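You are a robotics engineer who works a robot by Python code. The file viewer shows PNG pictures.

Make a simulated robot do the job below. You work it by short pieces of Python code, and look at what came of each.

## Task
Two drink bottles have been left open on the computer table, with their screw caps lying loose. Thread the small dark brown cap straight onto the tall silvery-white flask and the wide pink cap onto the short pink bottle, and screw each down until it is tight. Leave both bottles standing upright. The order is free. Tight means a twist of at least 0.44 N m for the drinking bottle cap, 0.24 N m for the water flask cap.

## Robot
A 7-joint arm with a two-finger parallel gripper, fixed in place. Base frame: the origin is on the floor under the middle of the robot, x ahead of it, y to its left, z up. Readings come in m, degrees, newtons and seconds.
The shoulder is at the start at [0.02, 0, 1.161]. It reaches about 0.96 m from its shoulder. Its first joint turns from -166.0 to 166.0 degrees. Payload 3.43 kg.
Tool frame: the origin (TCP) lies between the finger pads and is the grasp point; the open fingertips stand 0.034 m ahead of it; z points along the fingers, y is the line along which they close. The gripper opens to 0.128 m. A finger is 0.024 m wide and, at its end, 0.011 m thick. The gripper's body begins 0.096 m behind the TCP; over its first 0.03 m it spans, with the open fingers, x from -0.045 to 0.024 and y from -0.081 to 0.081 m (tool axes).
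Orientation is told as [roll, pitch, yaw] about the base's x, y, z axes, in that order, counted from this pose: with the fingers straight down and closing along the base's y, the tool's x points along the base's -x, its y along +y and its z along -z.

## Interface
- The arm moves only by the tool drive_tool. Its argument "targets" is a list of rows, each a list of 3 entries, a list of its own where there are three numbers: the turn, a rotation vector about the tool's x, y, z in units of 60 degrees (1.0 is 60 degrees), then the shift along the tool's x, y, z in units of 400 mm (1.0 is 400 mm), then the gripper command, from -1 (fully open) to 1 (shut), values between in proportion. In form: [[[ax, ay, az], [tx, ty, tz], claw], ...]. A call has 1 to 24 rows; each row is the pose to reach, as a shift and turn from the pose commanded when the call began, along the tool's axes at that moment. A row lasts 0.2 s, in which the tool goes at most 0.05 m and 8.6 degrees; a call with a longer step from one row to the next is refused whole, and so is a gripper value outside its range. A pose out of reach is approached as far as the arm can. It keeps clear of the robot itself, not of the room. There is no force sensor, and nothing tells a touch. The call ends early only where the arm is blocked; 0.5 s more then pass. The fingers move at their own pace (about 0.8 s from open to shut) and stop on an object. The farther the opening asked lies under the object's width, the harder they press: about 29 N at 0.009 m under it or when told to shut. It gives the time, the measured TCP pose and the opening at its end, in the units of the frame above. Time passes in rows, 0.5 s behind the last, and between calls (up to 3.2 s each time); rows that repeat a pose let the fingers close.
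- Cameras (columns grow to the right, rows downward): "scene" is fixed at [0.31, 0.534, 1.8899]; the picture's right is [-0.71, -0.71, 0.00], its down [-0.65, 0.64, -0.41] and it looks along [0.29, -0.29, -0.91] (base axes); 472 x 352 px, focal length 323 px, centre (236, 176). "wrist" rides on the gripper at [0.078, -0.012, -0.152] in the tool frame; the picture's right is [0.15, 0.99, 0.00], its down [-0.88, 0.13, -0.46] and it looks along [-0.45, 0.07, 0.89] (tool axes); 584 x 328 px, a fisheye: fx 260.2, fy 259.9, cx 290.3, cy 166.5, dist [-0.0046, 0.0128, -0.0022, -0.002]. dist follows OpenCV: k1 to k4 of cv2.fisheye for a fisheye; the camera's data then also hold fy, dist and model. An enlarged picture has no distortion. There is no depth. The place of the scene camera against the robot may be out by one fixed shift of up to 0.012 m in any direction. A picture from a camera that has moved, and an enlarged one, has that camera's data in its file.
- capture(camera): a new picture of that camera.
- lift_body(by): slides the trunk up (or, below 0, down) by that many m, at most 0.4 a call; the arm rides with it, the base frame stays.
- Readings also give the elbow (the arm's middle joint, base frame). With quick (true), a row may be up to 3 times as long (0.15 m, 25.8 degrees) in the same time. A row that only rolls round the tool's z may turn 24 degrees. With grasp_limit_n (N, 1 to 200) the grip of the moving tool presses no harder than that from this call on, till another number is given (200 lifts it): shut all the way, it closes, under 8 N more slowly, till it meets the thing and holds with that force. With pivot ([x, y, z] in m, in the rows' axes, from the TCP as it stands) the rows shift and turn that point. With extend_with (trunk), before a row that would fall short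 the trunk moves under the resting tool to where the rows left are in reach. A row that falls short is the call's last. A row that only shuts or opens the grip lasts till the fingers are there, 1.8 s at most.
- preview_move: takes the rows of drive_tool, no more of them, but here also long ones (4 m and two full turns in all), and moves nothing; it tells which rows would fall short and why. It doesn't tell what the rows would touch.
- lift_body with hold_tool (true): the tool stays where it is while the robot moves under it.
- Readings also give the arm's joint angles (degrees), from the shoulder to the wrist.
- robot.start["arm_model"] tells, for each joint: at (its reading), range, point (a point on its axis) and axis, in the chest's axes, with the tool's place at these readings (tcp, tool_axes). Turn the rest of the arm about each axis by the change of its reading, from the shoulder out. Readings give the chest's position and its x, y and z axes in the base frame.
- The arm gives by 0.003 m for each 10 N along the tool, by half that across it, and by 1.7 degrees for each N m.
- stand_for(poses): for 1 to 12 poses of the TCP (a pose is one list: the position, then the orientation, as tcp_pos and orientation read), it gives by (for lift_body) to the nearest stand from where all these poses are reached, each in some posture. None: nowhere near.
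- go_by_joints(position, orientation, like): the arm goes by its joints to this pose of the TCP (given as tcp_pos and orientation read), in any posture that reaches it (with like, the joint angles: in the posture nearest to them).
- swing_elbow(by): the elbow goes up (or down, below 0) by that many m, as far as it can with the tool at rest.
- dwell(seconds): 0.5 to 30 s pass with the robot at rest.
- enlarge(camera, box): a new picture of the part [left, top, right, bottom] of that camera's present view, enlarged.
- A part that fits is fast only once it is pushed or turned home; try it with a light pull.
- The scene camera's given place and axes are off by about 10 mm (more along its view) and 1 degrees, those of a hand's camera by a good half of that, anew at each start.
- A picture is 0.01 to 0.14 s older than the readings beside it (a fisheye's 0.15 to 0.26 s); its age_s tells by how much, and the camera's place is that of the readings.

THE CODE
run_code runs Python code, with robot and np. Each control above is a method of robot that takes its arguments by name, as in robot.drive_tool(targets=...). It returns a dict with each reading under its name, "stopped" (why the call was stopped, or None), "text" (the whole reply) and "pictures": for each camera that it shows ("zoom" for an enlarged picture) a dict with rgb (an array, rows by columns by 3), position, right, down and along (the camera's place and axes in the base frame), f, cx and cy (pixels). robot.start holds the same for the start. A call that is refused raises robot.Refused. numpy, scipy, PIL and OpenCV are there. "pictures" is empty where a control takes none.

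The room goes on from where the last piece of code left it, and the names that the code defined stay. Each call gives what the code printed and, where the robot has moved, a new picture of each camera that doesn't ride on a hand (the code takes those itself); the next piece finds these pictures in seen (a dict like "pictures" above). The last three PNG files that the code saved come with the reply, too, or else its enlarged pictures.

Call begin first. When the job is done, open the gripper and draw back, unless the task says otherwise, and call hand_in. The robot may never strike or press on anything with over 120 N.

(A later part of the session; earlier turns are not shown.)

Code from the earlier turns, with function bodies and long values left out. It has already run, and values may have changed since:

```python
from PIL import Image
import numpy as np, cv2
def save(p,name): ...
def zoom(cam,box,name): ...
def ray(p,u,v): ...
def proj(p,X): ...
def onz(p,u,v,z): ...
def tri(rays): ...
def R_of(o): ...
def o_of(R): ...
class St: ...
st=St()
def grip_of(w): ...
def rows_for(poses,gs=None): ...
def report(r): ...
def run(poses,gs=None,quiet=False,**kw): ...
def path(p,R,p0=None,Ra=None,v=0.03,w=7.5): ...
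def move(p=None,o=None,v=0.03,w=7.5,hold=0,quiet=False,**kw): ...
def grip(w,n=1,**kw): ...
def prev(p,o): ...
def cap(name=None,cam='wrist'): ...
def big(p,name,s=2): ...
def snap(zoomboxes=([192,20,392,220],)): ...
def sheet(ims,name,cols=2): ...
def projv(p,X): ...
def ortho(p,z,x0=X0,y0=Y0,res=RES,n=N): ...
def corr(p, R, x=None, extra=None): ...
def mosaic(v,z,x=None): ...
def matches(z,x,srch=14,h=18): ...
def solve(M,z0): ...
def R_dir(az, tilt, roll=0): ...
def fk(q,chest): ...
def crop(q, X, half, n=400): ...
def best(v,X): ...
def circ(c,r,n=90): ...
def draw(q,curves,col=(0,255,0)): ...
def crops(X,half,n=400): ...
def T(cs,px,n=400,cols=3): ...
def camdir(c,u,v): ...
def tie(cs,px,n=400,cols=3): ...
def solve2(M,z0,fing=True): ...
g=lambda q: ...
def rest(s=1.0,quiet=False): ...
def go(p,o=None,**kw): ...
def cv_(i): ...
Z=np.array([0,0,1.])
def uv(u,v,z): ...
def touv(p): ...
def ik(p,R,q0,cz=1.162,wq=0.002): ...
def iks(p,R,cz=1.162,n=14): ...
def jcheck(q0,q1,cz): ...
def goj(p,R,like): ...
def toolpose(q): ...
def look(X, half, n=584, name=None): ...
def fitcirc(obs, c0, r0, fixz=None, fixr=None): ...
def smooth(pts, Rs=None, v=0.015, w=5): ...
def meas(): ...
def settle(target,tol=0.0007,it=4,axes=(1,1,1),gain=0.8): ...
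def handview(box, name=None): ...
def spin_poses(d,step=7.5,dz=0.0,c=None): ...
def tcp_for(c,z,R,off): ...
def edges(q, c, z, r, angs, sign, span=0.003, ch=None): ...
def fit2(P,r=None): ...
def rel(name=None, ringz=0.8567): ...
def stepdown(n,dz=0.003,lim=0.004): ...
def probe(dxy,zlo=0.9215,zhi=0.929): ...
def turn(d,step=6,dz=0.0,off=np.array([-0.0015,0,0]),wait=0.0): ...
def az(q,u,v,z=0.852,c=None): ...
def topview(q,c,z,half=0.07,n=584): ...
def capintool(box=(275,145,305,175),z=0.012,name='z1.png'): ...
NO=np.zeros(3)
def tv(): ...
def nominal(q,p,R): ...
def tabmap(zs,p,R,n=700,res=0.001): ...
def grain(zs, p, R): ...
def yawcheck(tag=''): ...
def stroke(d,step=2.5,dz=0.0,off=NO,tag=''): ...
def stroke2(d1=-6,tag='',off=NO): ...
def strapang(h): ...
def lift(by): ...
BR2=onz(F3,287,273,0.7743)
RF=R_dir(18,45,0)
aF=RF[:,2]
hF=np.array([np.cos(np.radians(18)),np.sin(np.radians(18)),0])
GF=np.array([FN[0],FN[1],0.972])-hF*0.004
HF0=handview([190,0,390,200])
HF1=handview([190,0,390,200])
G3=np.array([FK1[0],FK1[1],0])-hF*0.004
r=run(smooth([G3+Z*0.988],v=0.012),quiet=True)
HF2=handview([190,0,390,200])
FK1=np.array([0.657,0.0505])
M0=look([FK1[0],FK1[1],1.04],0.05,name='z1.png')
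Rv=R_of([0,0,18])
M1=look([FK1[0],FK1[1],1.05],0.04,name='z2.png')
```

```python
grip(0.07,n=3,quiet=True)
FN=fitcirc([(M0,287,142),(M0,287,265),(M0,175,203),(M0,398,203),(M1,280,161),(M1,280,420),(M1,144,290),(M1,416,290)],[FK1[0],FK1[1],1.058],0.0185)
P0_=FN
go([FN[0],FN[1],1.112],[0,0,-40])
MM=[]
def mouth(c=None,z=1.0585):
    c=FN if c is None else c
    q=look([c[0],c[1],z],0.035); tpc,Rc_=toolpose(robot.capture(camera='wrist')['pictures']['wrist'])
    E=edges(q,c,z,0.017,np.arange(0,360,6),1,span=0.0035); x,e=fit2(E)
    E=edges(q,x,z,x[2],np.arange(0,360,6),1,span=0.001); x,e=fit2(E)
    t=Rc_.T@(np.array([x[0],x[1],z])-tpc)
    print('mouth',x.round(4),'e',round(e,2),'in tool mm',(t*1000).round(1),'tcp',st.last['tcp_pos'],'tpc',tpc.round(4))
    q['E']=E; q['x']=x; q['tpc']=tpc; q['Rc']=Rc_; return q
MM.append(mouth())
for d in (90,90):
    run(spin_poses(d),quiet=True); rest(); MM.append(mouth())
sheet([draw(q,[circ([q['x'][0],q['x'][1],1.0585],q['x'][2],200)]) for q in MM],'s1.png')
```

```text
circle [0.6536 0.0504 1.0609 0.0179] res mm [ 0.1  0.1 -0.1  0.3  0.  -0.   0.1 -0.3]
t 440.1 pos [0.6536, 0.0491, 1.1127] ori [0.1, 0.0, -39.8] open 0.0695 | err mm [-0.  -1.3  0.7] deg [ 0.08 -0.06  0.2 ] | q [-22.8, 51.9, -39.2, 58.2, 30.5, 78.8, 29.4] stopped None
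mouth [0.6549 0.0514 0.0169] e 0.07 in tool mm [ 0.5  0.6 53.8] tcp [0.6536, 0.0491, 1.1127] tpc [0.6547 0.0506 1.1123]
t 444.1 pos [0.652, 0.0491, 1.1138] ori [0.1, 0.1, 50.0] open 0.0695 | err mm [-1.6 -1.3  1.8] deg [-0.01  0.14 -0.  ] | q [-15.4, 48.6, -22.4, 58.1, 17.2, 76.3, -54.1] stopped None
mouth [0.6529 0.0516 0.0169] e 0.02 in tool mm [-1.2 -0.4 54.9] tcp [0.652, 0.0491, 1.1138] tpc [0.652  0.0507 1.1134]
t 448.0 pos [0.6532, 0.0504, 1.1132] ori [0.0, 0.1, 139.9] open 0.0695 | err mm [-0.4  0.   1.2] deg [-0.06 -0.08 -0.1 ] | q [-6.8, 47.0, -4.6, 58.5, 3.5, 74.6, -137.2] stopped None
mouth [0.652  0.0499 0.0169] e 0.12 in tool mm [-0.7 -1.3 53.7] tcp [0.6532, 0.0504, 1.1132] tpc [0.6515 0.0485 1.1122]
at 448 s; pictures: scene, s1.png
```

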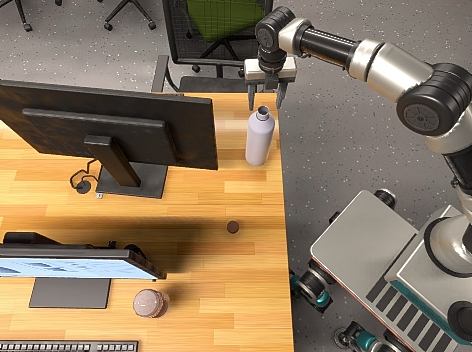

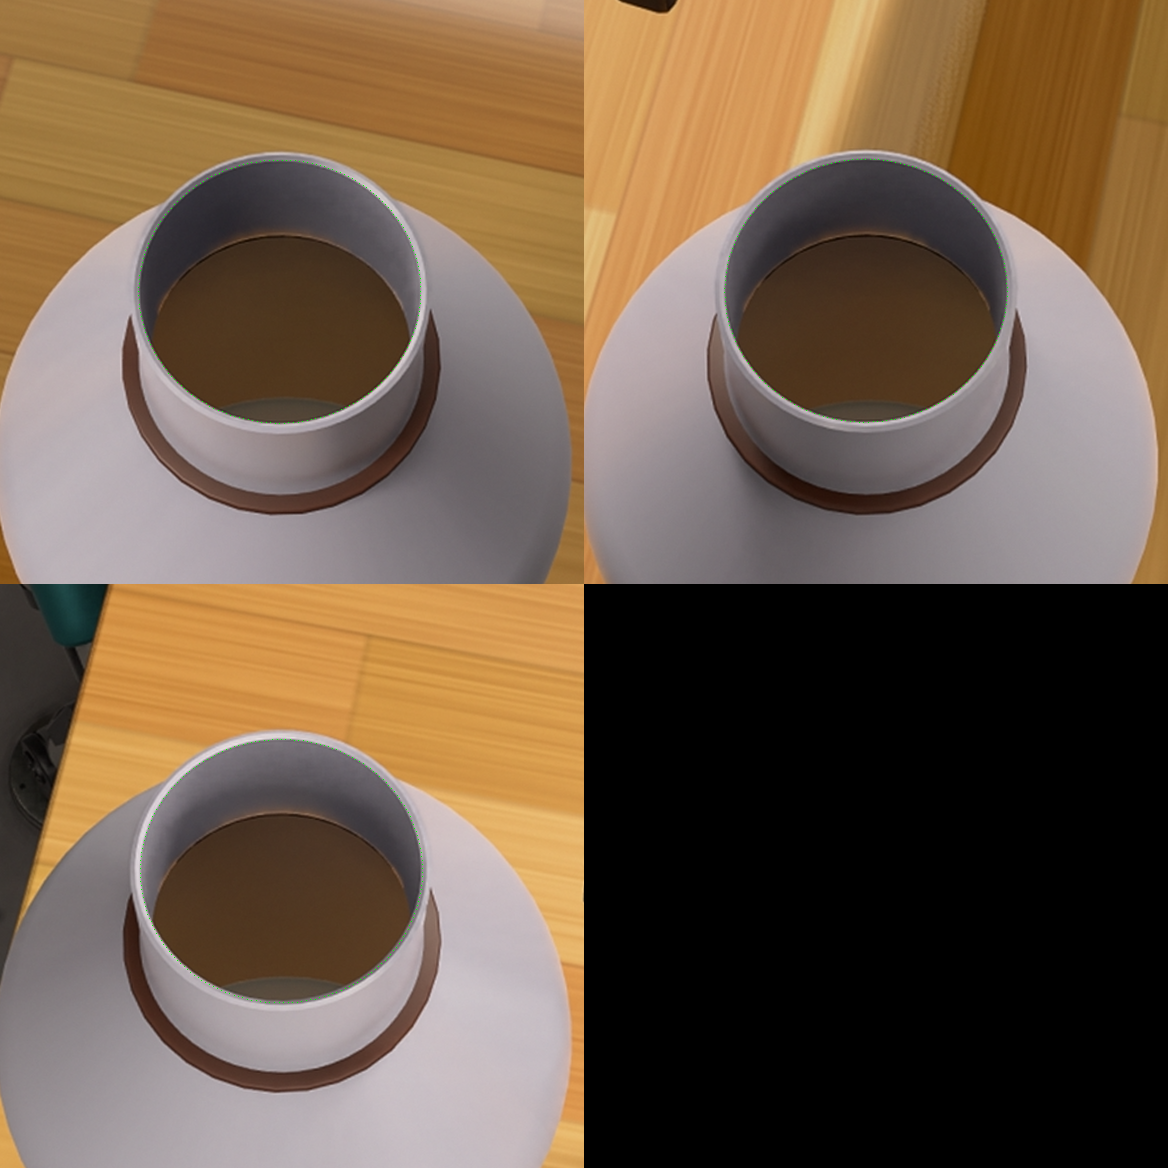

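```python
def ringfit(q,c,z=1.0335,r=0.0212):
    E=edges(q,c,z,r,np.arange(-72,73,4),1,span=0.0025); x,e=fit2(E,r)
    E=edges(q,x,z,r,np.arange(-72,73,4),1,span=0.001); x,e=fit2(E,r); return x,e,fit2(E)[0]
for q in MM:
    x,e,xf=ringfit(q,q['x']); print('ring-mouth in tool mm',(q['Rc'].T@np.array([*(x[:2]-q['x'][:2]),0])*1000).round(2),e,xf)
FN=np.array([0.6534,0.0507,1.059]); P0_=FN
Rv=R_of([0,0,140])
run(smooth([[0.653,0.05,1.135],[0.52,0.09,1.135],[0.50,0.30,1.05],[BR2[0],BR2[1],0.86]],[Rv]*4,v=0.03),quiet=True); rest()
N0=look([BR2[0],BR2[1],0.7743],0.04,name='z1.png')
```

```text
ring-mouth in tool mm [ 0.19 -0.07 -0.  ] 0.04354383206430987 [0.65443377 0.05159247 0.02094881]
ring-mouth in tool mm [ 0.23 -0.02 -0.  ] 0.05200536309966225 [0.65266238 0.05121891 0.0210057 ]
ring-mouth in tool mm [-0.04  0.08 -0.  ] 0.05651640996549856 [0.65217893 0.04964975 0.02090456]
t 456.3 pos [0.5144, 0.319, 0.8607] ori [0.0, 0.1, 139.9] open 0.0695 | err mm [-1.8 -0.3  0.7] deg [-0.06 -0.08 -0.1 ] | q [-33.2, 60.3, -0.6, 78.1, 0.7, 41.6, -107.6] stopped None
at 456 s; pictures: scene, z1.png
```

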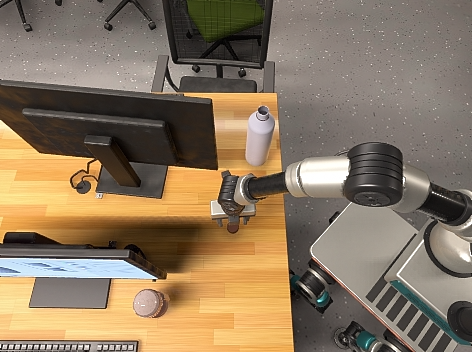

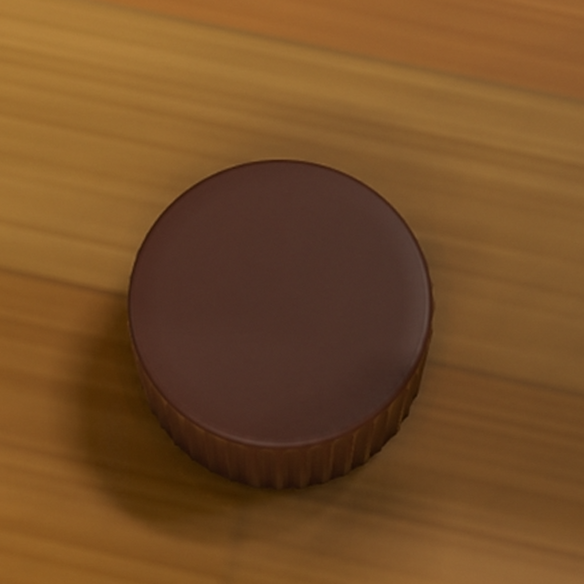

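```python
BR2=onz(N0,279.5,301,0.7743); print(BR2)
go([BR2[0],BR2[1],0.7888],v=0.012)
def captool(zt_=None,name='z1.png',c0=(0,0)):
    h=handview([250,110,330,190]); zt_=st.last['tcp_pos'][2]-0.7743 if zt_ is None else zt_
    global P0_; sv=P0_; P0_=np.array(c0,float)
    E=edges(h,c0,zt_,0.0205,np.arange(115,246,4),1,span=0.004,ch=0); x,e=fit2(E,0.0205); xf,_=fit2(E); P0_=sv
    print('cap in tool mm',(x[:2]*1000).round(2),'e',round(e,2),'free',(xf*1000).round(2),'z',round(zt_,4))
    Image.fromarray(draw(h,[circ([x[0],x[1],zt_],0.0205,200),circ([x[0],x[1],zt_+0.024],0.0205,200),E])).save(name); return x
x=captool(); print(meas())
```

```text
[0.5163664  0.31713775 0.7743    ]
t 458.9 pos [0.5165, 0.317, 0.7893] ori [0.0, 0.1, 139.9] open 0.0695 | err mm [ 0.1 -0.1  0.5] deg [-0.06 -0.08 -0.1 ] | q [-33.3, 69.0, -1.2, 73.8, 1.7, 37.1, -108.4] stopped None
cap in tool mm [-1.28 -0.97] e 0.05 free [-0.88 -1.05 20.84] z 0.015
(array([0.5165, 0.317 , 0.7893]), array([0.51531162, 0.31671192, 0.78855016]))
at 459 s; pictures: scene, z1.png
```

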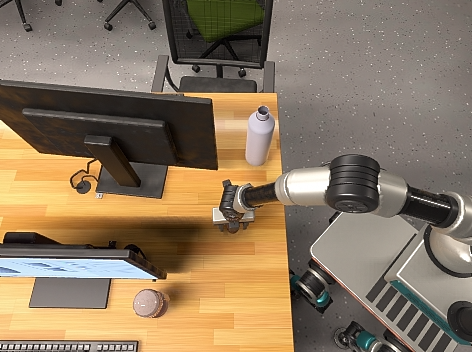

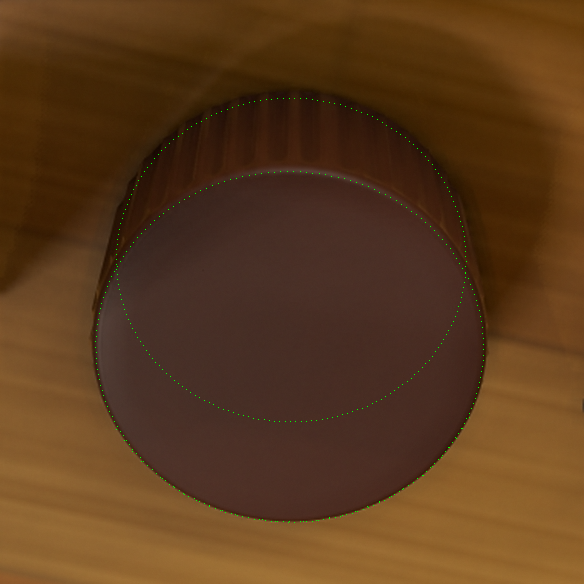

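```python
go(st.p+st.R@np.array([-0.0009,-0.001,0])); x=captool()
grip(0.05,n=2,quiet=True); grip(0.0,n=6,grasp_limit_n=10,quiet=True); grip(0.0,n=3,grasp_limit_n=200)
zgB=(st.last['tcp_pos'][2]+meas()[1][2])/2; ZC=zgB-0.7743; print(zgB)
x=captool(ZC,'z1.png')
run(smooth([st.p+Z*0.1],v=0.025),quiet=True); rest()
x=captool(ZC,'z2.png')
```

```text
t 460.5 pos [0.5169, 0.3193, 0.7878] ori [0.0, 0.1, 139.9] open 0.0695 | err mm [ 0.6  0.8 -1. ] deg [-0.06 -0.08 -0.1 ] | q [-33.4, 69.3, -1.2, 73.5, 1.7, 37.2, -108.3] stopped None
cap in tool mm [-0.05  0.04] e 0.07 free [ 3.000e-01 -2.000e-02  2.081e+01] z 0.0135
t 464.0 pos [0.5169, 0.3193, 0.7878] ori [0.0, 0.1, 139.9] open 0.0406 | err mm [ 0.6  0.8 -1. ] deg [-0.06 -0.08 -0.1 ] | q [-33.4, 69.3, -1.2, 73.5, 1.7, 37.2, -108.3] stopped None
0.7872481620392341
cap in tool mm [ 0.23 -0.11] e 0.03 free [ 0.46 -0.14 20.69] z 0.0129
t 466.8 pos [0.5171, 0.3196, 0.8897] ori [0.0, 0.1, 139.9] open 0.0406 | err mm [0.8 1.1 0.9] deg [-0.06 -0.08 -0.1 ] | q [-33.8, 56.9, -1.6, 79.1, 1.9, 44.0, -108.4] stopped None
cap in tool mm [ 0.23 -0.1 ] e 0.04 free [ 0.51 -0.14 20.74] z 0.0129
at 467 s; pictures: scene, z1.png, z2.png
```

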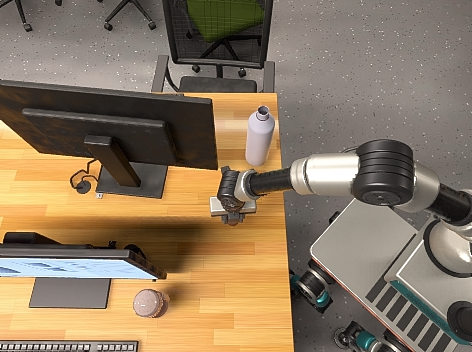

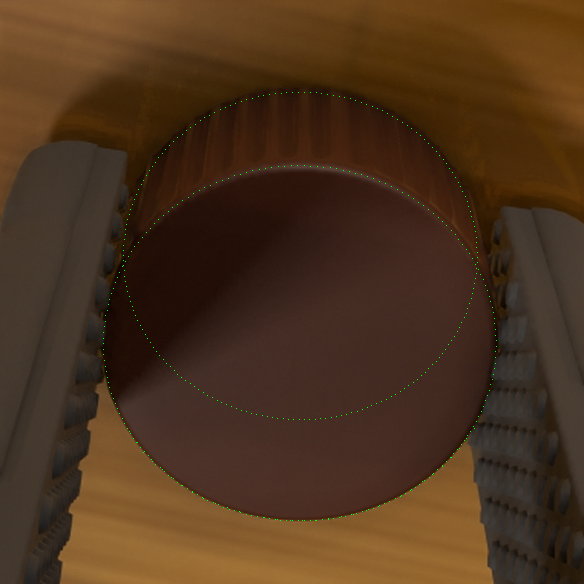

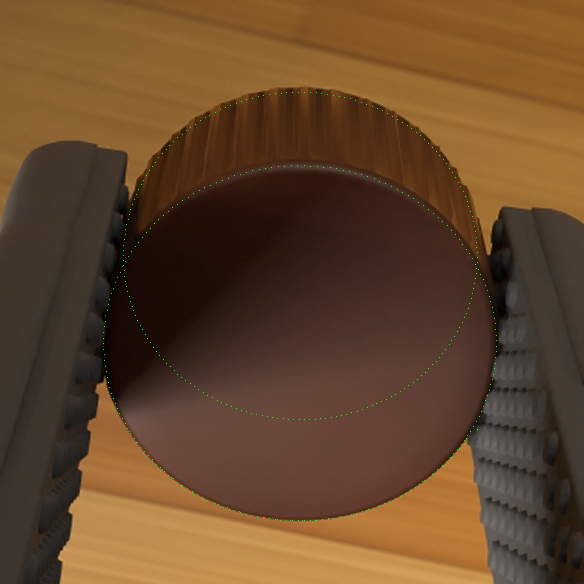

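```python
Rw=R_of([0,0,160])
run(smooth([[0.50,0.30,1.05],[0.52,0.09,1.135],[FN[0],FN[1],1.13]],[Rv,Rv,Rw],v=0.03),quiet=True); rest()
go([FN[0],FN[1],1.103],v=0.006)
def frel(name='z1.png'):
    q=look([FN[0],FN[1],1.045],0.04); tpc,Rc_=toolpose(robot.capture(camera='wrist')['pictures']['wrist'])
    E=edges(q,FN,1.0335,0.0212,np.arange(-60,61,4),1,span=0.003); x,e=fit2(E,0.0212)
    E=edges(q,x,1.0335,0.0212,np.arange(-60,61,4),1,span=0.001); x,e=fit2(E,0.0212)
    capc=tpc+Rc_@np.array([0.0004,-0.0001,0.0375]); d=x[:2]-capc[:2]
    print('ring',x[:2].round(4),'e',round(e,2),'ring-cap mm',(d*1000).round(2),'in tool',(Rc_.T@np.array([*d,0])*1000).round(2),'tpc',tpc.round(4))
    Image.fromarray(draw(q,[circ([x[0],x[1],1.0335],0.0212,200)])).save(name); return d
d=frel()
```

```text
t 474.4 pos [0.6523, 0.0513, 1.1302] ori [0.2, -0.2, 160.0] open 0.0406 | err mm [-1.1  0.6  0.2] deg [-0.12  0.26  0.  ] | q [-5.6, 46.6, -1.8, 56.0, 1.3, 77.6, -156.0] stopped None
t 477.0 pos [0.6552, 0.0505, 1.1034] ori [0.2, -0.2, 160.0] open 0.0406 | err mm [ 1.8 -0.2  0.4] deg [-0.12  0.26  0.  ] | q [-5.3, 47.8, -1.5, 58.2, 1.1, 74.2, -156.0] stopped None
ring [0.6508 0.0511] e 0.04 ring-cap mm [-1.59  0.44] in tool [-1.64  0.13  0.01] tpc [0.6522 0.0507 1.1032]
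at 477 s; pictures: scene, z1.png
```

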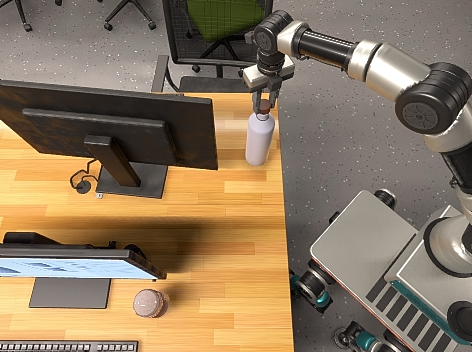

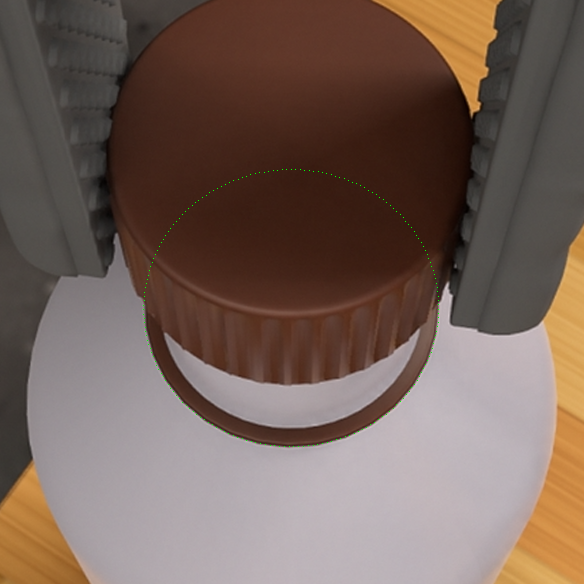

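```python
for k in range(4):
    move(st.p+np.array([d[0],d[1],0])*0.8-Z*0.0008,quiet=True); rest(0.8,True); d=frel()
    if np.linalg.norm(d)<0.0005: break
stepdown(4,0.0025,0.003); rest(0.5); frel('z2.png')
```

```text
ring [0.6521 0.05  ] e 0.04 ring-cap mm [-0.06  0.41] in tool [-0.2  -0.36 -0.  ] tpc [0.6518 0.0497 1.1019]
cmd z 1.0997  pos [0.6522, 0.0518, 1.1005] err [0.1 0.7 0.8] [0.2, -0.2, 160.0] 0.0406 None
cmd z 1.0972  pos [0.6539, 0.05, 1.0991] err [ 1.8 -1.1  1.9] [0.2, -0.2, 160.0] 0.0406 None
cmd z 1.0947  pos [0.652, 0.0515, 1.0952] err [-0.1  0.4  0.5] [0.2, -0.2, 160.0] 0.0406 None
cmd z 1.0922  pos [0.6521, 0.051, 1.0931] err [-0.  -0.1  0.9] [0.3, -0.2, 160.0] 0.0406 None
t 481.2 pos [0.6519, 0.0512, 1.0931] ori [0.3, -0.2, 160.0] open 0.0406 | err mm [-0.2  0.1  0.9] deg [-0.21  0.29  0.  ] | q [-5.5, 47.7, -1.4, 60.1, 1.0, 72.4, -155.8] stopped None
ring [0.6521 0.0502] e 0.05 ring-cap mm [ 0.8  -0.26] in tool [ 0.84 -0.03 -0.  ] tpc [0.651  0.0506 1.0929]
at 481 s; pictures: scene, z1.png, z2.png
```

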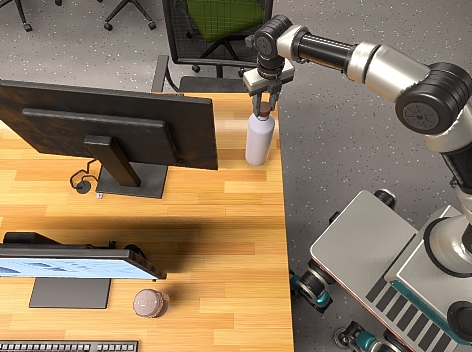

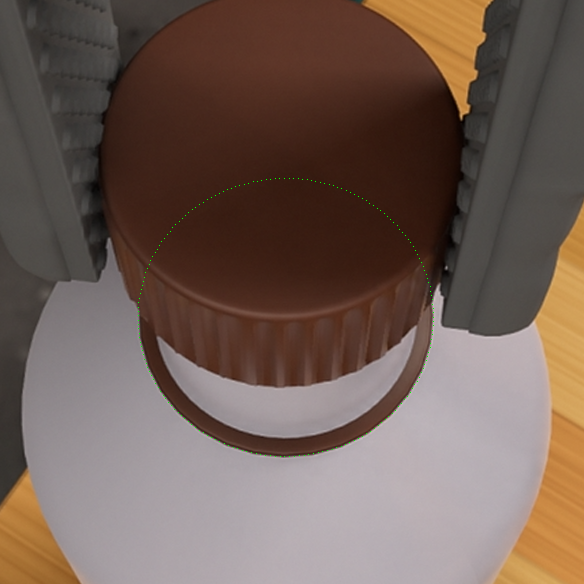

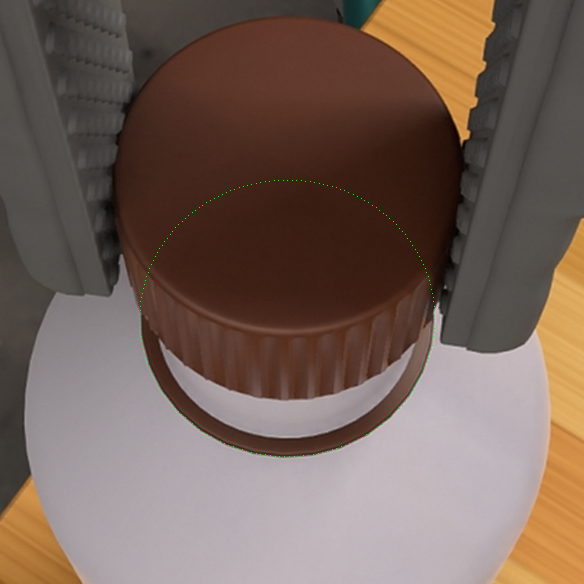

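```python
stepdown(9,0.0025,0.003); rest(0.5)
q=look([FN[0],FN[1],1.045],0.04,name='z1.png'); x=captool(ZC,'z2.png')
```

```text
cmd z 1.0897  pos [0.6518, 0.0505, 1.0907] err [-0.3 -0.6  1. ] [0.2, -0.2, 160.0] 0.0406 None
cmd z 1.0872  pos [0.6522, 0.0509, 1.0881] err [ 0.1 -0.2  0.9] [0.2, -0.1, 160.0] 0.0406 None
cmd z 1.0847  pos [0.6523, 0.0526, 1.0859] err [0.2 1.5 1.2] [0.3, -0.2, 160.0] 0.0406 None
cmd z 1.0822  pos [0.6517, 0.0527, 1.0835] err [-0.4  1.6  1.3] [0.2, -0.2, 160.0] 0.0406 None
cmd z 1.0797  pos [0.6524, 0.051, 1.0802] err [ 0.3 -0.1  0.5] [0.2, -0.1, 160.0] 0.0406 None
cmd z 1.0772  pos [0.6523, 0.0511, 1.0802] err [0.2 0.  3. ] [-0.1, -0.1, 160.1] 0.0406 None
cmd z 1.0747  pos [0.6519, 0.051, 1.0801] err [-0.2 -0.1  5.4] [-0.1, 0.0, 160.1] 0.0406 None
t 485.8 pos [0.6519, 0.051, 1.0801] ori [-0.1, 0.0, 160.1] open 0.0406 | err mm [-0.2 -0.1  5.4] deg [ 0.09 -0.03  0.1 ] | q [-5.2, 48.4, -1.2, 61.2, 0.9, 70.4, -156.0] stopped None
cap in tool mm [-0.73  0.94] e 0.49 free [-0.59  0.92 20.6 ] z 0.0129
at 486 s; pictures: scene, z1.png, z2.png
```

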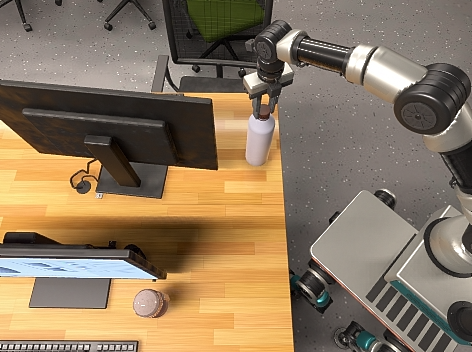

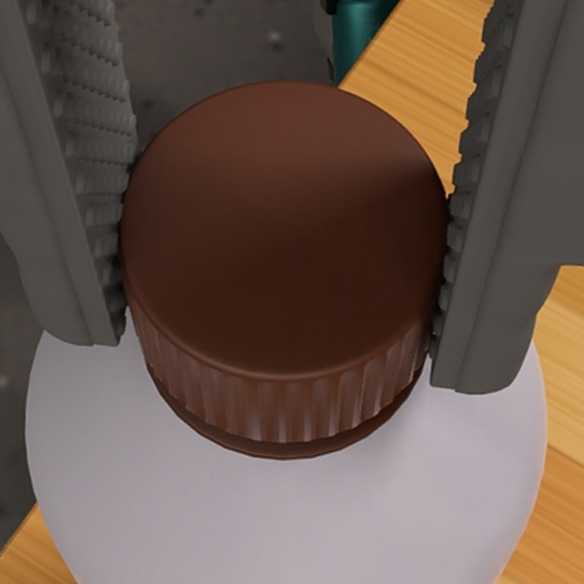

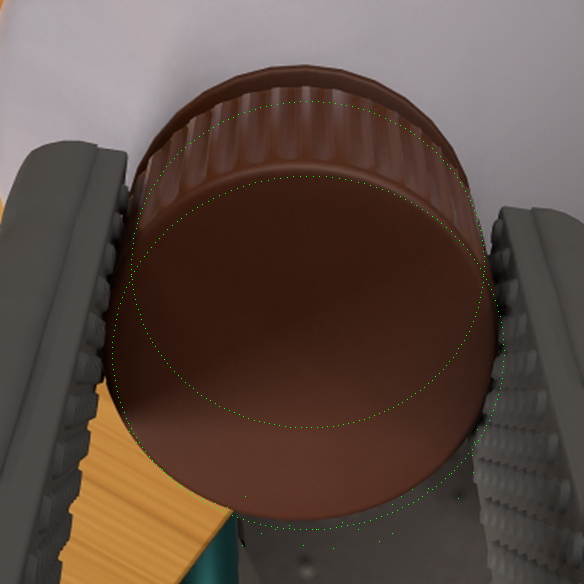

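```python
def gap():
    h=handview([268,108,314,132]); g=h['rgb'].astype(np.float32).mean(2); n=g.shape[1]
    s=cv2.GaussianBlur(g,(0,0),1.5)[:,n//2-20:n//2+20].mean(1); d=np.gradient(s); i=int(np.argmin(d[:330])); h['edge']=i
    return h
move(st.p+Z*0.001,quiet=True)
GS=[gap()]
for k in range(7):
    e,dr=turn(-30,dz=-0.0002,off=NO); GS.append(gap())
    if dr[2]>0.7: break
print([g['edge'] for g in GS],GS[0]['f'])
sheet([g['rgb'][100:450,92:492] for g in GS],'s1.png',3)
```

```text
yaw cmd 130.0 z 1.08 err mm [0.3 0.5 4.5] lag deg [-0.15 -0.13  0.2 ] q7 -128.3 open 0.0406 None
yaw cmd 100.0 z 1.0796 err mm [0.7 0.6 4.3] lag deg [-0.12  0.08  0.3 ] q7 -101.2 open 0.0406 None
yaw cmd 70.0 z 1.0783 err mm [0.3 1.3 3.2] lag deg [0.  0.  0.3] q7 -73.4 open 0.0406 None
yaw cmd 40.0 z 1.0779 err mm [0.4 1.2 3. ] lag deg [-0.01 -0.14  0.3 ] q7 -46.3 open 0.0406 None
yaw cmd 10.0 z 1.0766 err mm [0.3 0.  1.9] lag deg [ 0.04 -0.2   0.2 ] q7 -18.3 open 0.0406 None
yaw cmd -20.0 z 1.0763 err mm [0.2 0.4 1.8] lag deg [-0.2  -0.25  0.3 ] q7 9.0 open 0.0406 None
yaw cmd -50.0 z 1.0769 err mm [ 0.4 -0.2  2.6] lag deg [-0.28  0.02 -0.  ] q7 37.3 open 0.0406 None
[278, 279, 280, 281, 282, 283, 284, 285] 2178.6
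at 497 s; pictures: scene, s1.png
```

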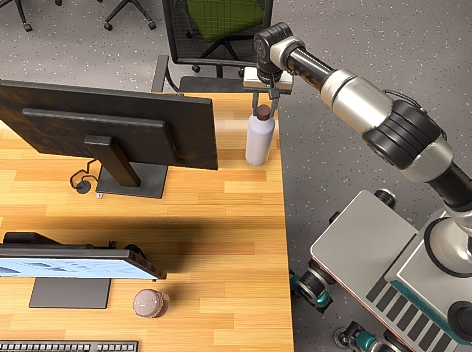

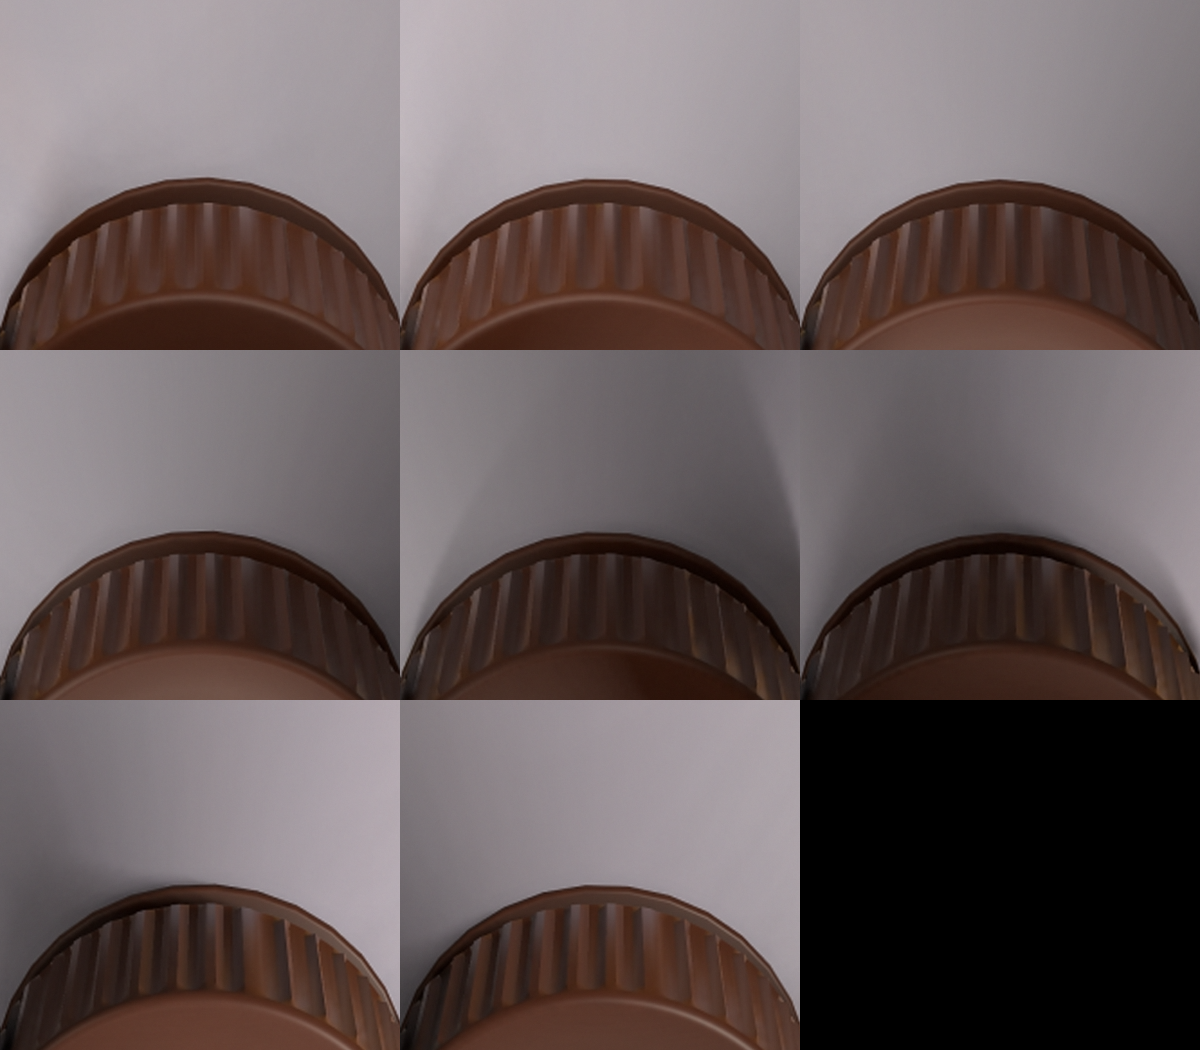

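```python
move([st.p[0],st.p[1],1.0772],quiet=True); rest(0.5,True)
grip(0.046,n=2,quiet=True); grip(0.066,n=3,quiet=True); rest(0.5)
run(spin_poses(190),quiet=True); rest()
def captool2(zt_,name='z1.png'):
    # the cap's near lower rim is hidden against the ring, so use the top face's far edge and sides
    h=handview([250,110,330,190]); global P0_; sv=P0_; P0_=np.zeros(2)
    E=edges(h,(0,0),zt_,0.0207,np.arange(100,261,4),0,span=0.003,ch=2); x,e=fit2(E,0.0207)
    E=edges(h,x,zt_,0.0207,np.arange(100,261,4),0,span=0.0008,ch=2); x,e=fit2(E,0.0207); P0_=sv
    print('cap in tool mm',(x[:2]*1000).round(2),'e',round(e,2))
    Image.fromarray(draw(h,[circ([x[0],x[1],zt_],0.0207,200)])).save(name); return x
x=captool2(0.0129); print(meas())
```

```text
t 500.0 pos [0.6524, 0.0516, 1.078] ori [-0.2, -0.2, -50.1] open 0.0663 | err mm [0.3 0.5 0.8] deg [-0.28  0.02 -0.1 ] | q [-24.9, 54.6, -42.0, 61.2, 34.1, 75.3, 37.6] stopped None
t 507.3 pos [0.6526, 0.0518, 1.0786] ori [0.2, 0.0, 139.7] open 0.0663 | err mm [0.5 0.7 1.4] deg [-0.15  0.13 -0.3 ] | q [-7.1, 48.4, -4.7, 61.2, 3.5, 70.5, -136.8] stopped None
cap in tool mm [1.54 0.29] e 0.05
(array([0.6526, 0.0518, 1.0786]), array([0.65070116, 0.05027236, 1.07843156]))
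at 507 s; pictures: scene, z1.png
```

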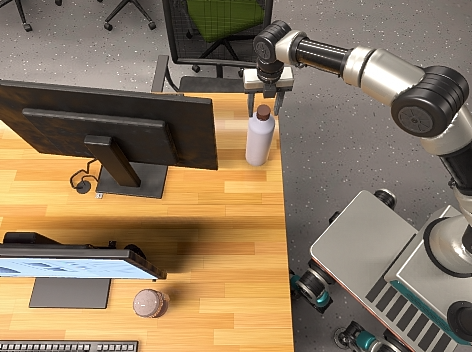

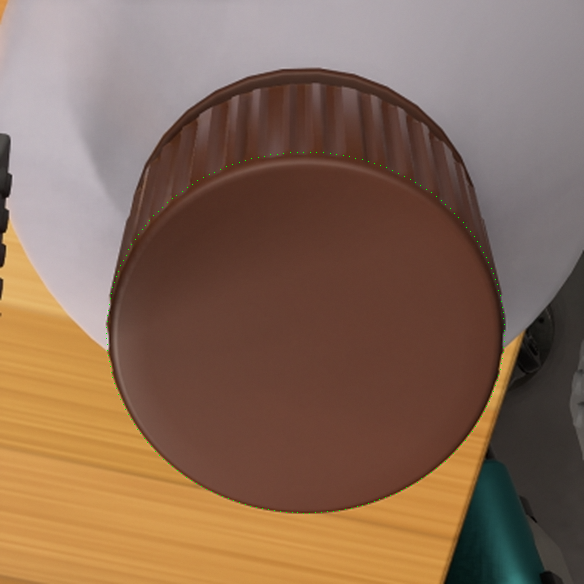

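```python
go(st.p+st.R@np.array([0.001,0.0003,0])); x=captool2(st.last['tcp_pos'][2]-1.0648)
grip(0.048,n=2,quiet=True); grip(0.0,n=6,grasp_limit_n=10,quiet=True); grip(0.0,n=3,grasp_limit_n=200)
move(st.p-Z*0.0055,v=0.003,quiet=True); rest(0.5)
GS=[gap()]
for k in range(6):
    e,dr=turn(-20,step=5,dz=-0.0002,off=NO); GS.append(gap())
    if dr[2]>0.55: break
print([g['edge'] for g in GS])
sheet([g['rgb'][100:450,92:492] for g in GS],'s1.png',3)
```

```text
t 509.1 pos [0.6528, 0.0491, 1.0782] ori [0.2, 0.0, 139.7] open 0.0663 | err mm [ 0.1 -1.1  1. ] deg [-0.15  0.13 -0.3 ] | q [-7.0, 48.7, -4.7, 60.8, 3.5, 70.7, -136.9] stopped None
cap in tool mm [-0.42  0.18] e 0.04
t 512.5 pos [0.6526, 0.0487, 1.0782] ori [0.1, 0.1, 140.0] open 0.0406 | err mm [-0.1 -1.5  1. ] deg [-0.14 -0.01 -0.  ] | q [-6.9, 48.6, -4.5, 61.0, 3.5, 70.5, -137.4] stopped None
t 513.7 pos [0.6529, 0.049, 1.0782] ori [0.2, 0.1, 140.0] open 0.0406 | err mm [ 0.2 -1.2  6.5] deg [-0.22  0.05 -0.  ] | q [-6.9, 48.8, -4.5, 60.7, 3.4, 70.7, -137.4] stopped None
yaw cmd 120.0 z 1.0789 err mm [-0.8 -0.1  7.4] lag deg [ 0.11 -0.4   0.1 ] q7 -119.6 open 0.0406 None
yaw cmd 100.0 z 1.0787 err mm [-1.2  0.1  7.4] lag deg [-0.05 -0.31  0.3 ] q7 -101.1 open 0.0406 None
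yaw cmd 80.0 z 1.0781 err mm [ 0.4 -0.2  7. ] lag deg [-0.03 -0.2   0.7 ] q7 -83.6 open 0.0406 None
[297, 298, 298, 298]
at 518 s; pictures: scene, z1.png, s1.png
```

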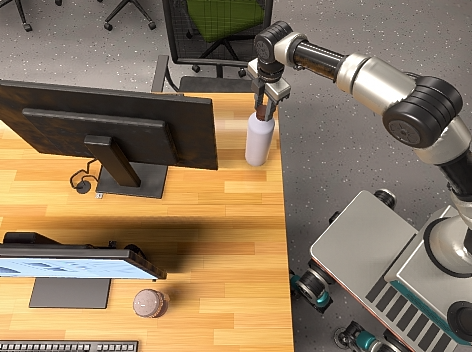

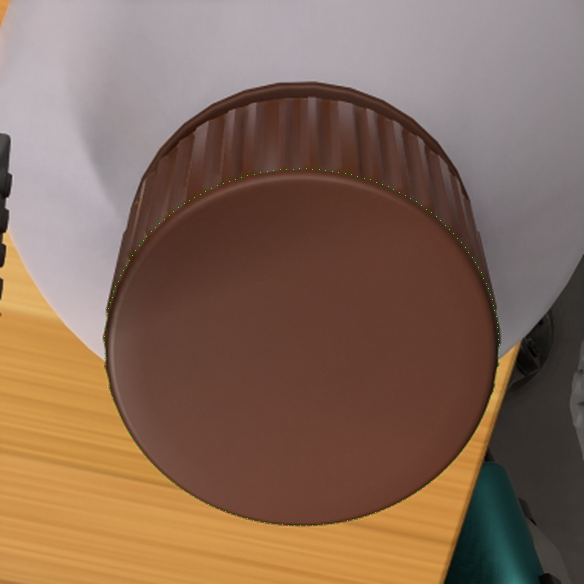

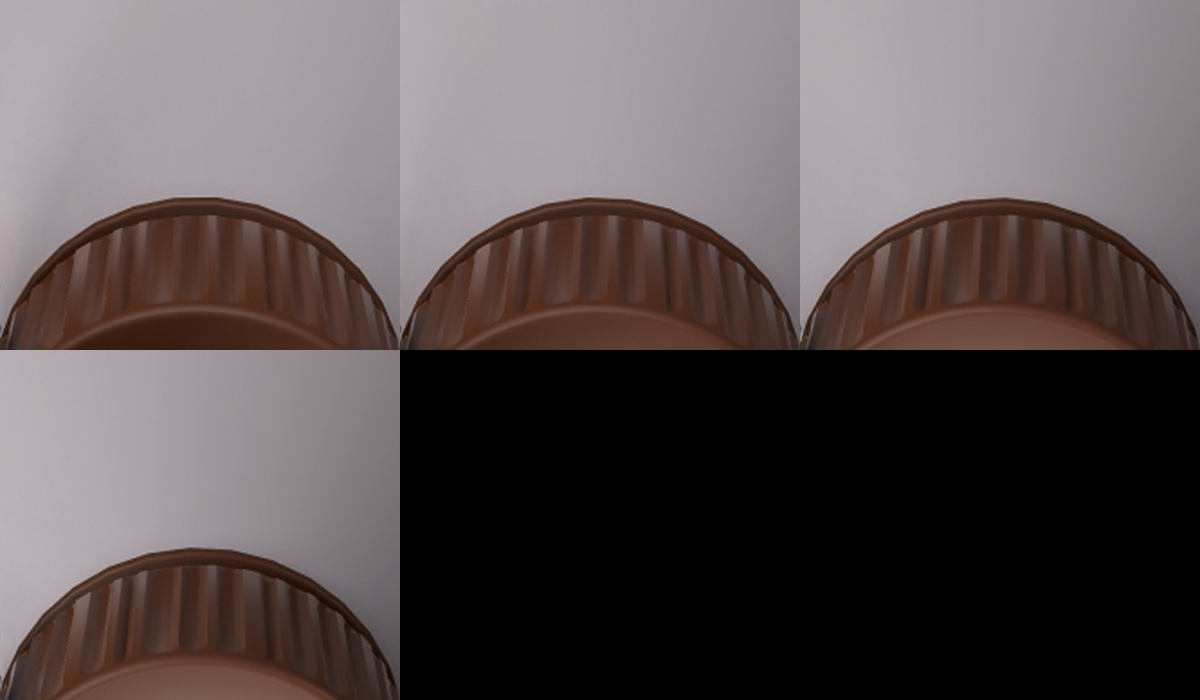

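```python
def phase(h):
    # angle of the ring's facets in the hand's frame
    global P0_; sv=P0_; P0_=np.zeros(2); zr=0.0445
    A=np.arange(-45,45.1,0.5); E=edges(h,(0,0),zr,0.021,A,1,span=0.002); x,e=fit2(E); P0_=sv
    g=cv2.GaussianBlur(h['rgb'].astype(np.float32).mean(2),(0,0),1.0); rs=[]; ts=np.radians(A)
    rr=np.linspace(x[2]-0.0005,x[2]+0.0006,45)
    for t in ts:
        u=projv(h,np.stack([x[0]+rr*np.cos(t),x[1]+rr*np.sin(t),np.full_like(rr,zr)],-1)).astype(np.float32)
        s=cv2.remap(g,u[None,:,0],u[None,:,1],cv2.INTER_CUBIC)[0]; w=np.clip(np.gradient(s),0,None)**3; rs.append((w*rr).sum()/w.sum())
    rs=np.array(rs); rs-=np.polyval(np.polyfit(A,rs,4),A)
    out={n:(rs*np.exp(-1j*n*ts)).mean() for n in range(18,34)}; n=max(out,key=lambda k:abs(out[k]))
    return n,round(-np.degrees(np.angle(out[24]))/24,1),round(abs(out[24])*1e6)
print([phase(g) for g in GS])
move(st.p-Z*0.001,quiet=True)
for k in range(4):
    stroke2(tag='load'); g=gap(); print(phase(g),g['edge'])
```

```text
[(32, np.float64(2.0), 1), (32, np.float64(3.3), 1), (32, np.float64(-1.6), 1), (32, np.float64(-3.1), 0)]
load yaw 71.5 lag 0.50 z 1.0781 err [ 0.4 -0.3  8. ] ori [-0.1, 0.0] chest [-0.0013, -0.0009, 1.2009] open 0.0406 None
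(32, np.float64(4.2), 1) 298
load yaw 63.0 lag 0.50 z 1.0781 err [0.8 0.  8. ] ori [-0.3, -0.1] chest [-0.0013, -0.0008, 1.2009] open 0.0406 None
(32, np.float64(-5.1), 1) 297
load yaw 54.5 lag 0.70 z 1.0769 err [-0.3  0.1  6.8] ori [-0.3, -0.2] chest [-0.0014, -0.0009, 1.2009] open 0.0406 None
(32, np.float64(0.2), 1) 296
load yaw 46.0 lag 0.30 z 1.0769 err [-0.   0.3  6.8] ori [-0.3, -0.2] chest [-0.0016, -0.0009, 1.201] open 0.0406 None
(32, np.float64(1.4), 1) 296
at 525 s; pictures: scene, 819_zoom.png, 821_zoom.png, 823_zoom.png
```

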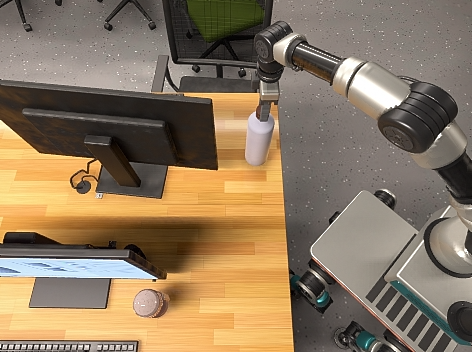

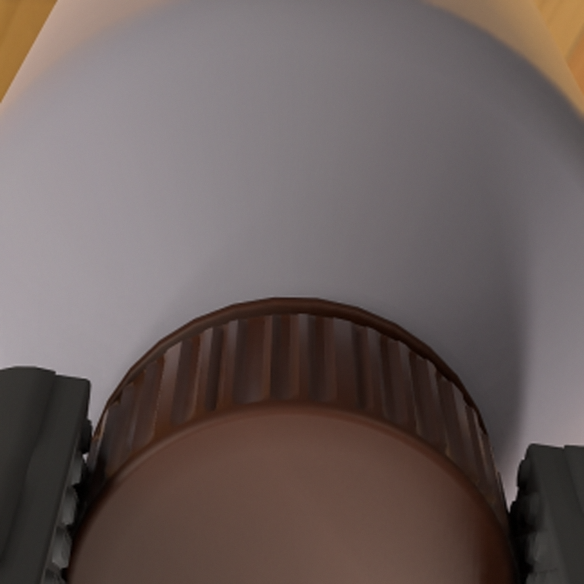

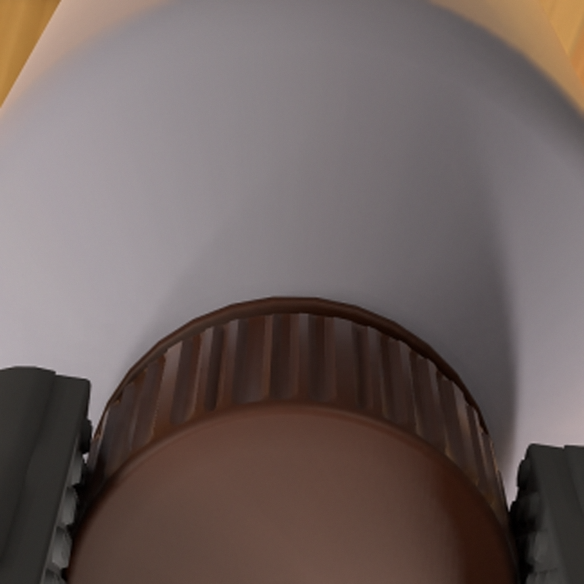

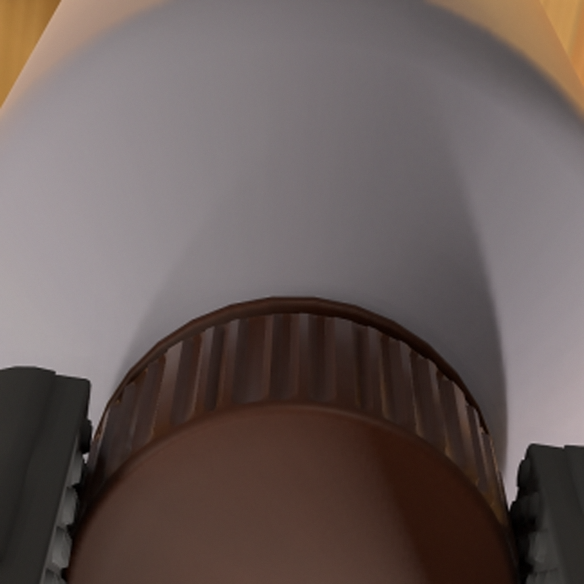

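```python
def phase(h):
    global P0_; sv=P0_; P0_=np.zeros(2); zr=0.0445
    A=np.arange(-45,45.1,0.5); E=edges(h,(0,0),zr,0.021,A,1,span=0.002); x,e=fit2(E); P0_=sv
    g=cv2.GaussianBlur(h['rgb'].astype(np.float32).mean(2),(0,0),1.0); rs=[]; ts=np.radians(A)
    rr=np.linspace(x[2]-0.0005,x[2]+0.0006,45)
    for t in ts:
        u=projv(h,np.stack([x[0]+rr*np.cos(t),x[1]+rr*np.sin(t),np.full_like(rr,zr)],-1)).astype(np.float32)
        s=cv2.remap(g,u[None,:,0],u[None,:,1],cv2.INTER_CUBIC)[0]; w=np.clip(np.gradient(s),0,None)**3; rs.append((w*rr).sum()/w.sum())
    rs=np.array(rs); rs-=np.polyval(np.polyfit(A,rs,4),A); o=(rs*np.exp(-32j*ts)).mean()
    return round(float(-np.degrees(np.angle(o))/32),1),round(abs(o)*1e6)
print([phase(g) for g in GS],phase(g))
move([st.p[0],st.p[1],1.0635],v=0.003,quiet=True); r=rest(0.5)
for k in range(5):
    if r['tcp_pos'][2]<1.074: break
    r=stroke2(tag='load'); g=gap(); print(phase(g),g['edge'])
move([st.p[0],st.p[1],1.0765],v=0.004,quiet=True); rest(0.5); g=gap(); print(phase(g),g['edge']); save(g,'z1.png')
```

```text
[(-3.6, 19), (-0.3, 21), (4.3, 20), (0.4, 21)] (-2.4, 20)
t 525.9 pos [0.6525, 0.0504, 1.0769] ori [-0.3, -0.3, 46.3] open 0.0406 | err mm [-0.2  0.2 13.4] deg [ 0.01 -0.42  0.3 ] | q [-16.5, 50.5, -23.8, 61.0, 19.1, 71.7, -51.7] stopped None
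load yaw 37.5 lag 0.50 z 1.0776 err [ 0.8  1.7 14.1] ori [-0.2, -0.3] chest [-0.0013, 0.0008, 1.1992] open 0.0406 None
(4.0, 20) 295
load yaw 29.0 lag 0.70 z 1.0788 err [ 0.2 -1.1 15.3] ori [-0.2, -0.7] chest [-0.002, 0.0007, 1.2011] open 0.0406 None
(4.0, 19) 295
load yaw 20.5 lag 0.60 z 1.0788 err [ 0.3 -0.6 15.3] ori [-0.1, -0.6] chest [-0.002, 0.0008, 1.2011] open 0.0406 None
(3.7, 20) 294
load yaw 12.0 lag 0.50 z 1.077 err [ 0.1  0.1 13.5] ori [-0.1, -0.6] chest [-0.0021, 0.0007, 1.2011] open 0.0403 None
(3.5, 19) 293
load yaw 3.5 lag 0.80 z 1.0782 err [ 0.3  0.2 14.7] ori [0.0, -0.7] chest [-0.0019, 0.0008, 1.2011] open 0.0403 None
(3.3, 19) 294
t 535.8 pos [0.6532, 0.0501, 1.0782] ori [0.0, -0.3, 3.7] open 0.0403 | err mm [ 0.5 -0.1  1.7] deg [ 0.02 -0.3   0.2 ] | q [-20.6, 52.0, -32.7, 61.5, 26.5, 72.9, -12.8] stopped None
(3.3, 19) 294
at 536 s; pictures: scene, z1.png
```

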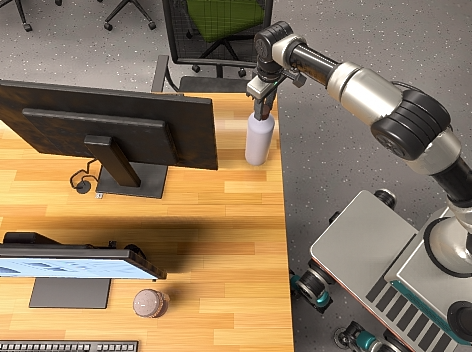

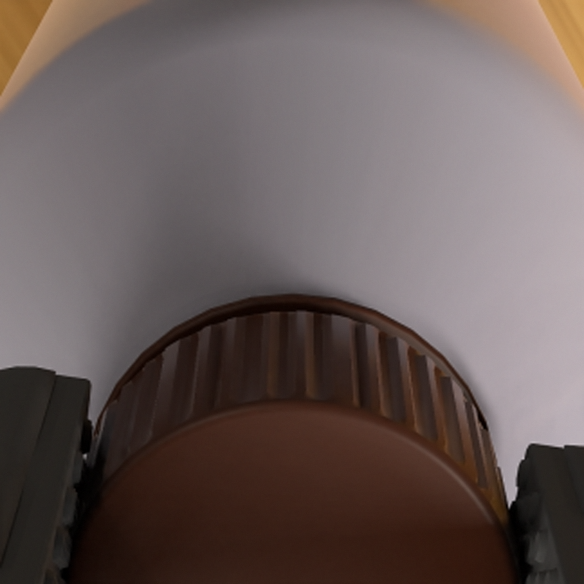

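```python
g0=gap()
run(smooth([st.p+Z*0.009],v=0.003),quiet=True); rest(); g1=gap(); print(phase(g0),g0['edge'],phase(g1),g1['edge'])
assert abs(g1['edge']-g0['edge'])<4
def stroke3(tag):
    r=stroke2(tag=tag); rest(0.5,True); zs=tv(); l=st.last; o=l['orientation']
    gr=grain(zs,np.array(l['tcp_pos']),R_of([o[0],o[1],o_of(st.R)[2]]))
    return (r['orientation'][2]-o_of(st.R)[2]+180)%360-180,gr
run(spin_poses(70,4),quiet=True); rest()
FREE=[stroke3('free') for k in range(7)]; print(np.round(FREE,2),np.mean(FREE,0))
run(spin_poses(59.5,4),quiet=True); rest()
print(phase(gap()))
```

```text
t 538.3 pos [0.6534, 0.0496, 1.0862] ori [0.0, 0.3, 3.7] open 0.0403 | err mm [ 0.7 -0.6  0.7] deg [-0.02  0.3   0.2 ] | q [-20.4, 51.8, -32.7, 60.3, 26.1, 74.5, -12.3] stopped None
(3.3, 19) 294 (3.2, 19) 295
t 543.5 pos [0.6532, 0.049, 1.0869] ori [0.0, -0.2, 73.3] open 0.0403 | err mm [ 0.5 -1.2  1.4] deg [ 0.19 -0.06 -0.2 ] | q [-14.0, 49.4, -19.3, 60.6, 15.5, 72.3, -77.0] stopped None
free yaw 65.0 lag 0.10 z 1.0846 err [ 0.7 -0.9 -0.9] ori [0.3, 0.0] chest [0.0003, 0.0001, 1.2028] open 0.0403 None
free yaw 56.5 lag -0.00 z 1.0839 err [ 1.7  0.2 -1.6] ori [0.1, 0.2] chest [0.0003, 0.0001, 1.2028] open 0.0403 None
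free yaw 48.0 lag 0.20 z 1.0844 err [-0.9  1.  -1.1] ori [0.2, 0.0] chest [0.0003, 0.0002, 1.2028] open 0.0403 None
free yaw 39.5 lag 0.20 z 1.085 err [-0.  -0.3 -0.5] ori [0.0, 0.4] chest [0.0005, -0.0003, 1.2012] open 0.0403 None
free yaw 31.0 lag 0.10 z 1.085 err [ 0.3  0.2 -0.5] ori [0.0, 0.2] chest [0.0005, -0.0002, 1.2012] open 0.0403 None
free yaw 22.5 lag 0.20 z 1.0852 err [-0.  -0.2 -0.3] ori [0.3, 0.2] chest [0.0005, -0.0002, 1.2012] open 0.0403 None
free yaw 14.0 lag -0.10 z 1.0847 err [ 0.8  0.9 -0.8] ori [0.0, 0.2] chest [0.0005, -0.0003, 1.2012] open 0.0403 None
[[ 0.1  44.79]
 [-0.   44.9 ]
 [ 0.2  44.73]
 [ 0.2  44.66]
 [ 0.1  44.87]
 [ 0.2  44.57]
 [-0.1  44.9 ]] [ 0.1        44.77228571]
t 563.7 pos [0.6525, 0.0497, 1.0839] ori [0.1, -0.2, 73.2] open 0.0403 | err mm [-0.2 -0.5 -1.6] deg [ 0.22  0.04 -0.3 ] | q [-14.4, 49.3, -19.8, 61.0, 15.9, 72.1, -77.0] stopped None
(3.3, 20)
at 564 s; pictures: scene, 873_zoom.png, 874_zoom.png, 877_zoom.png
```

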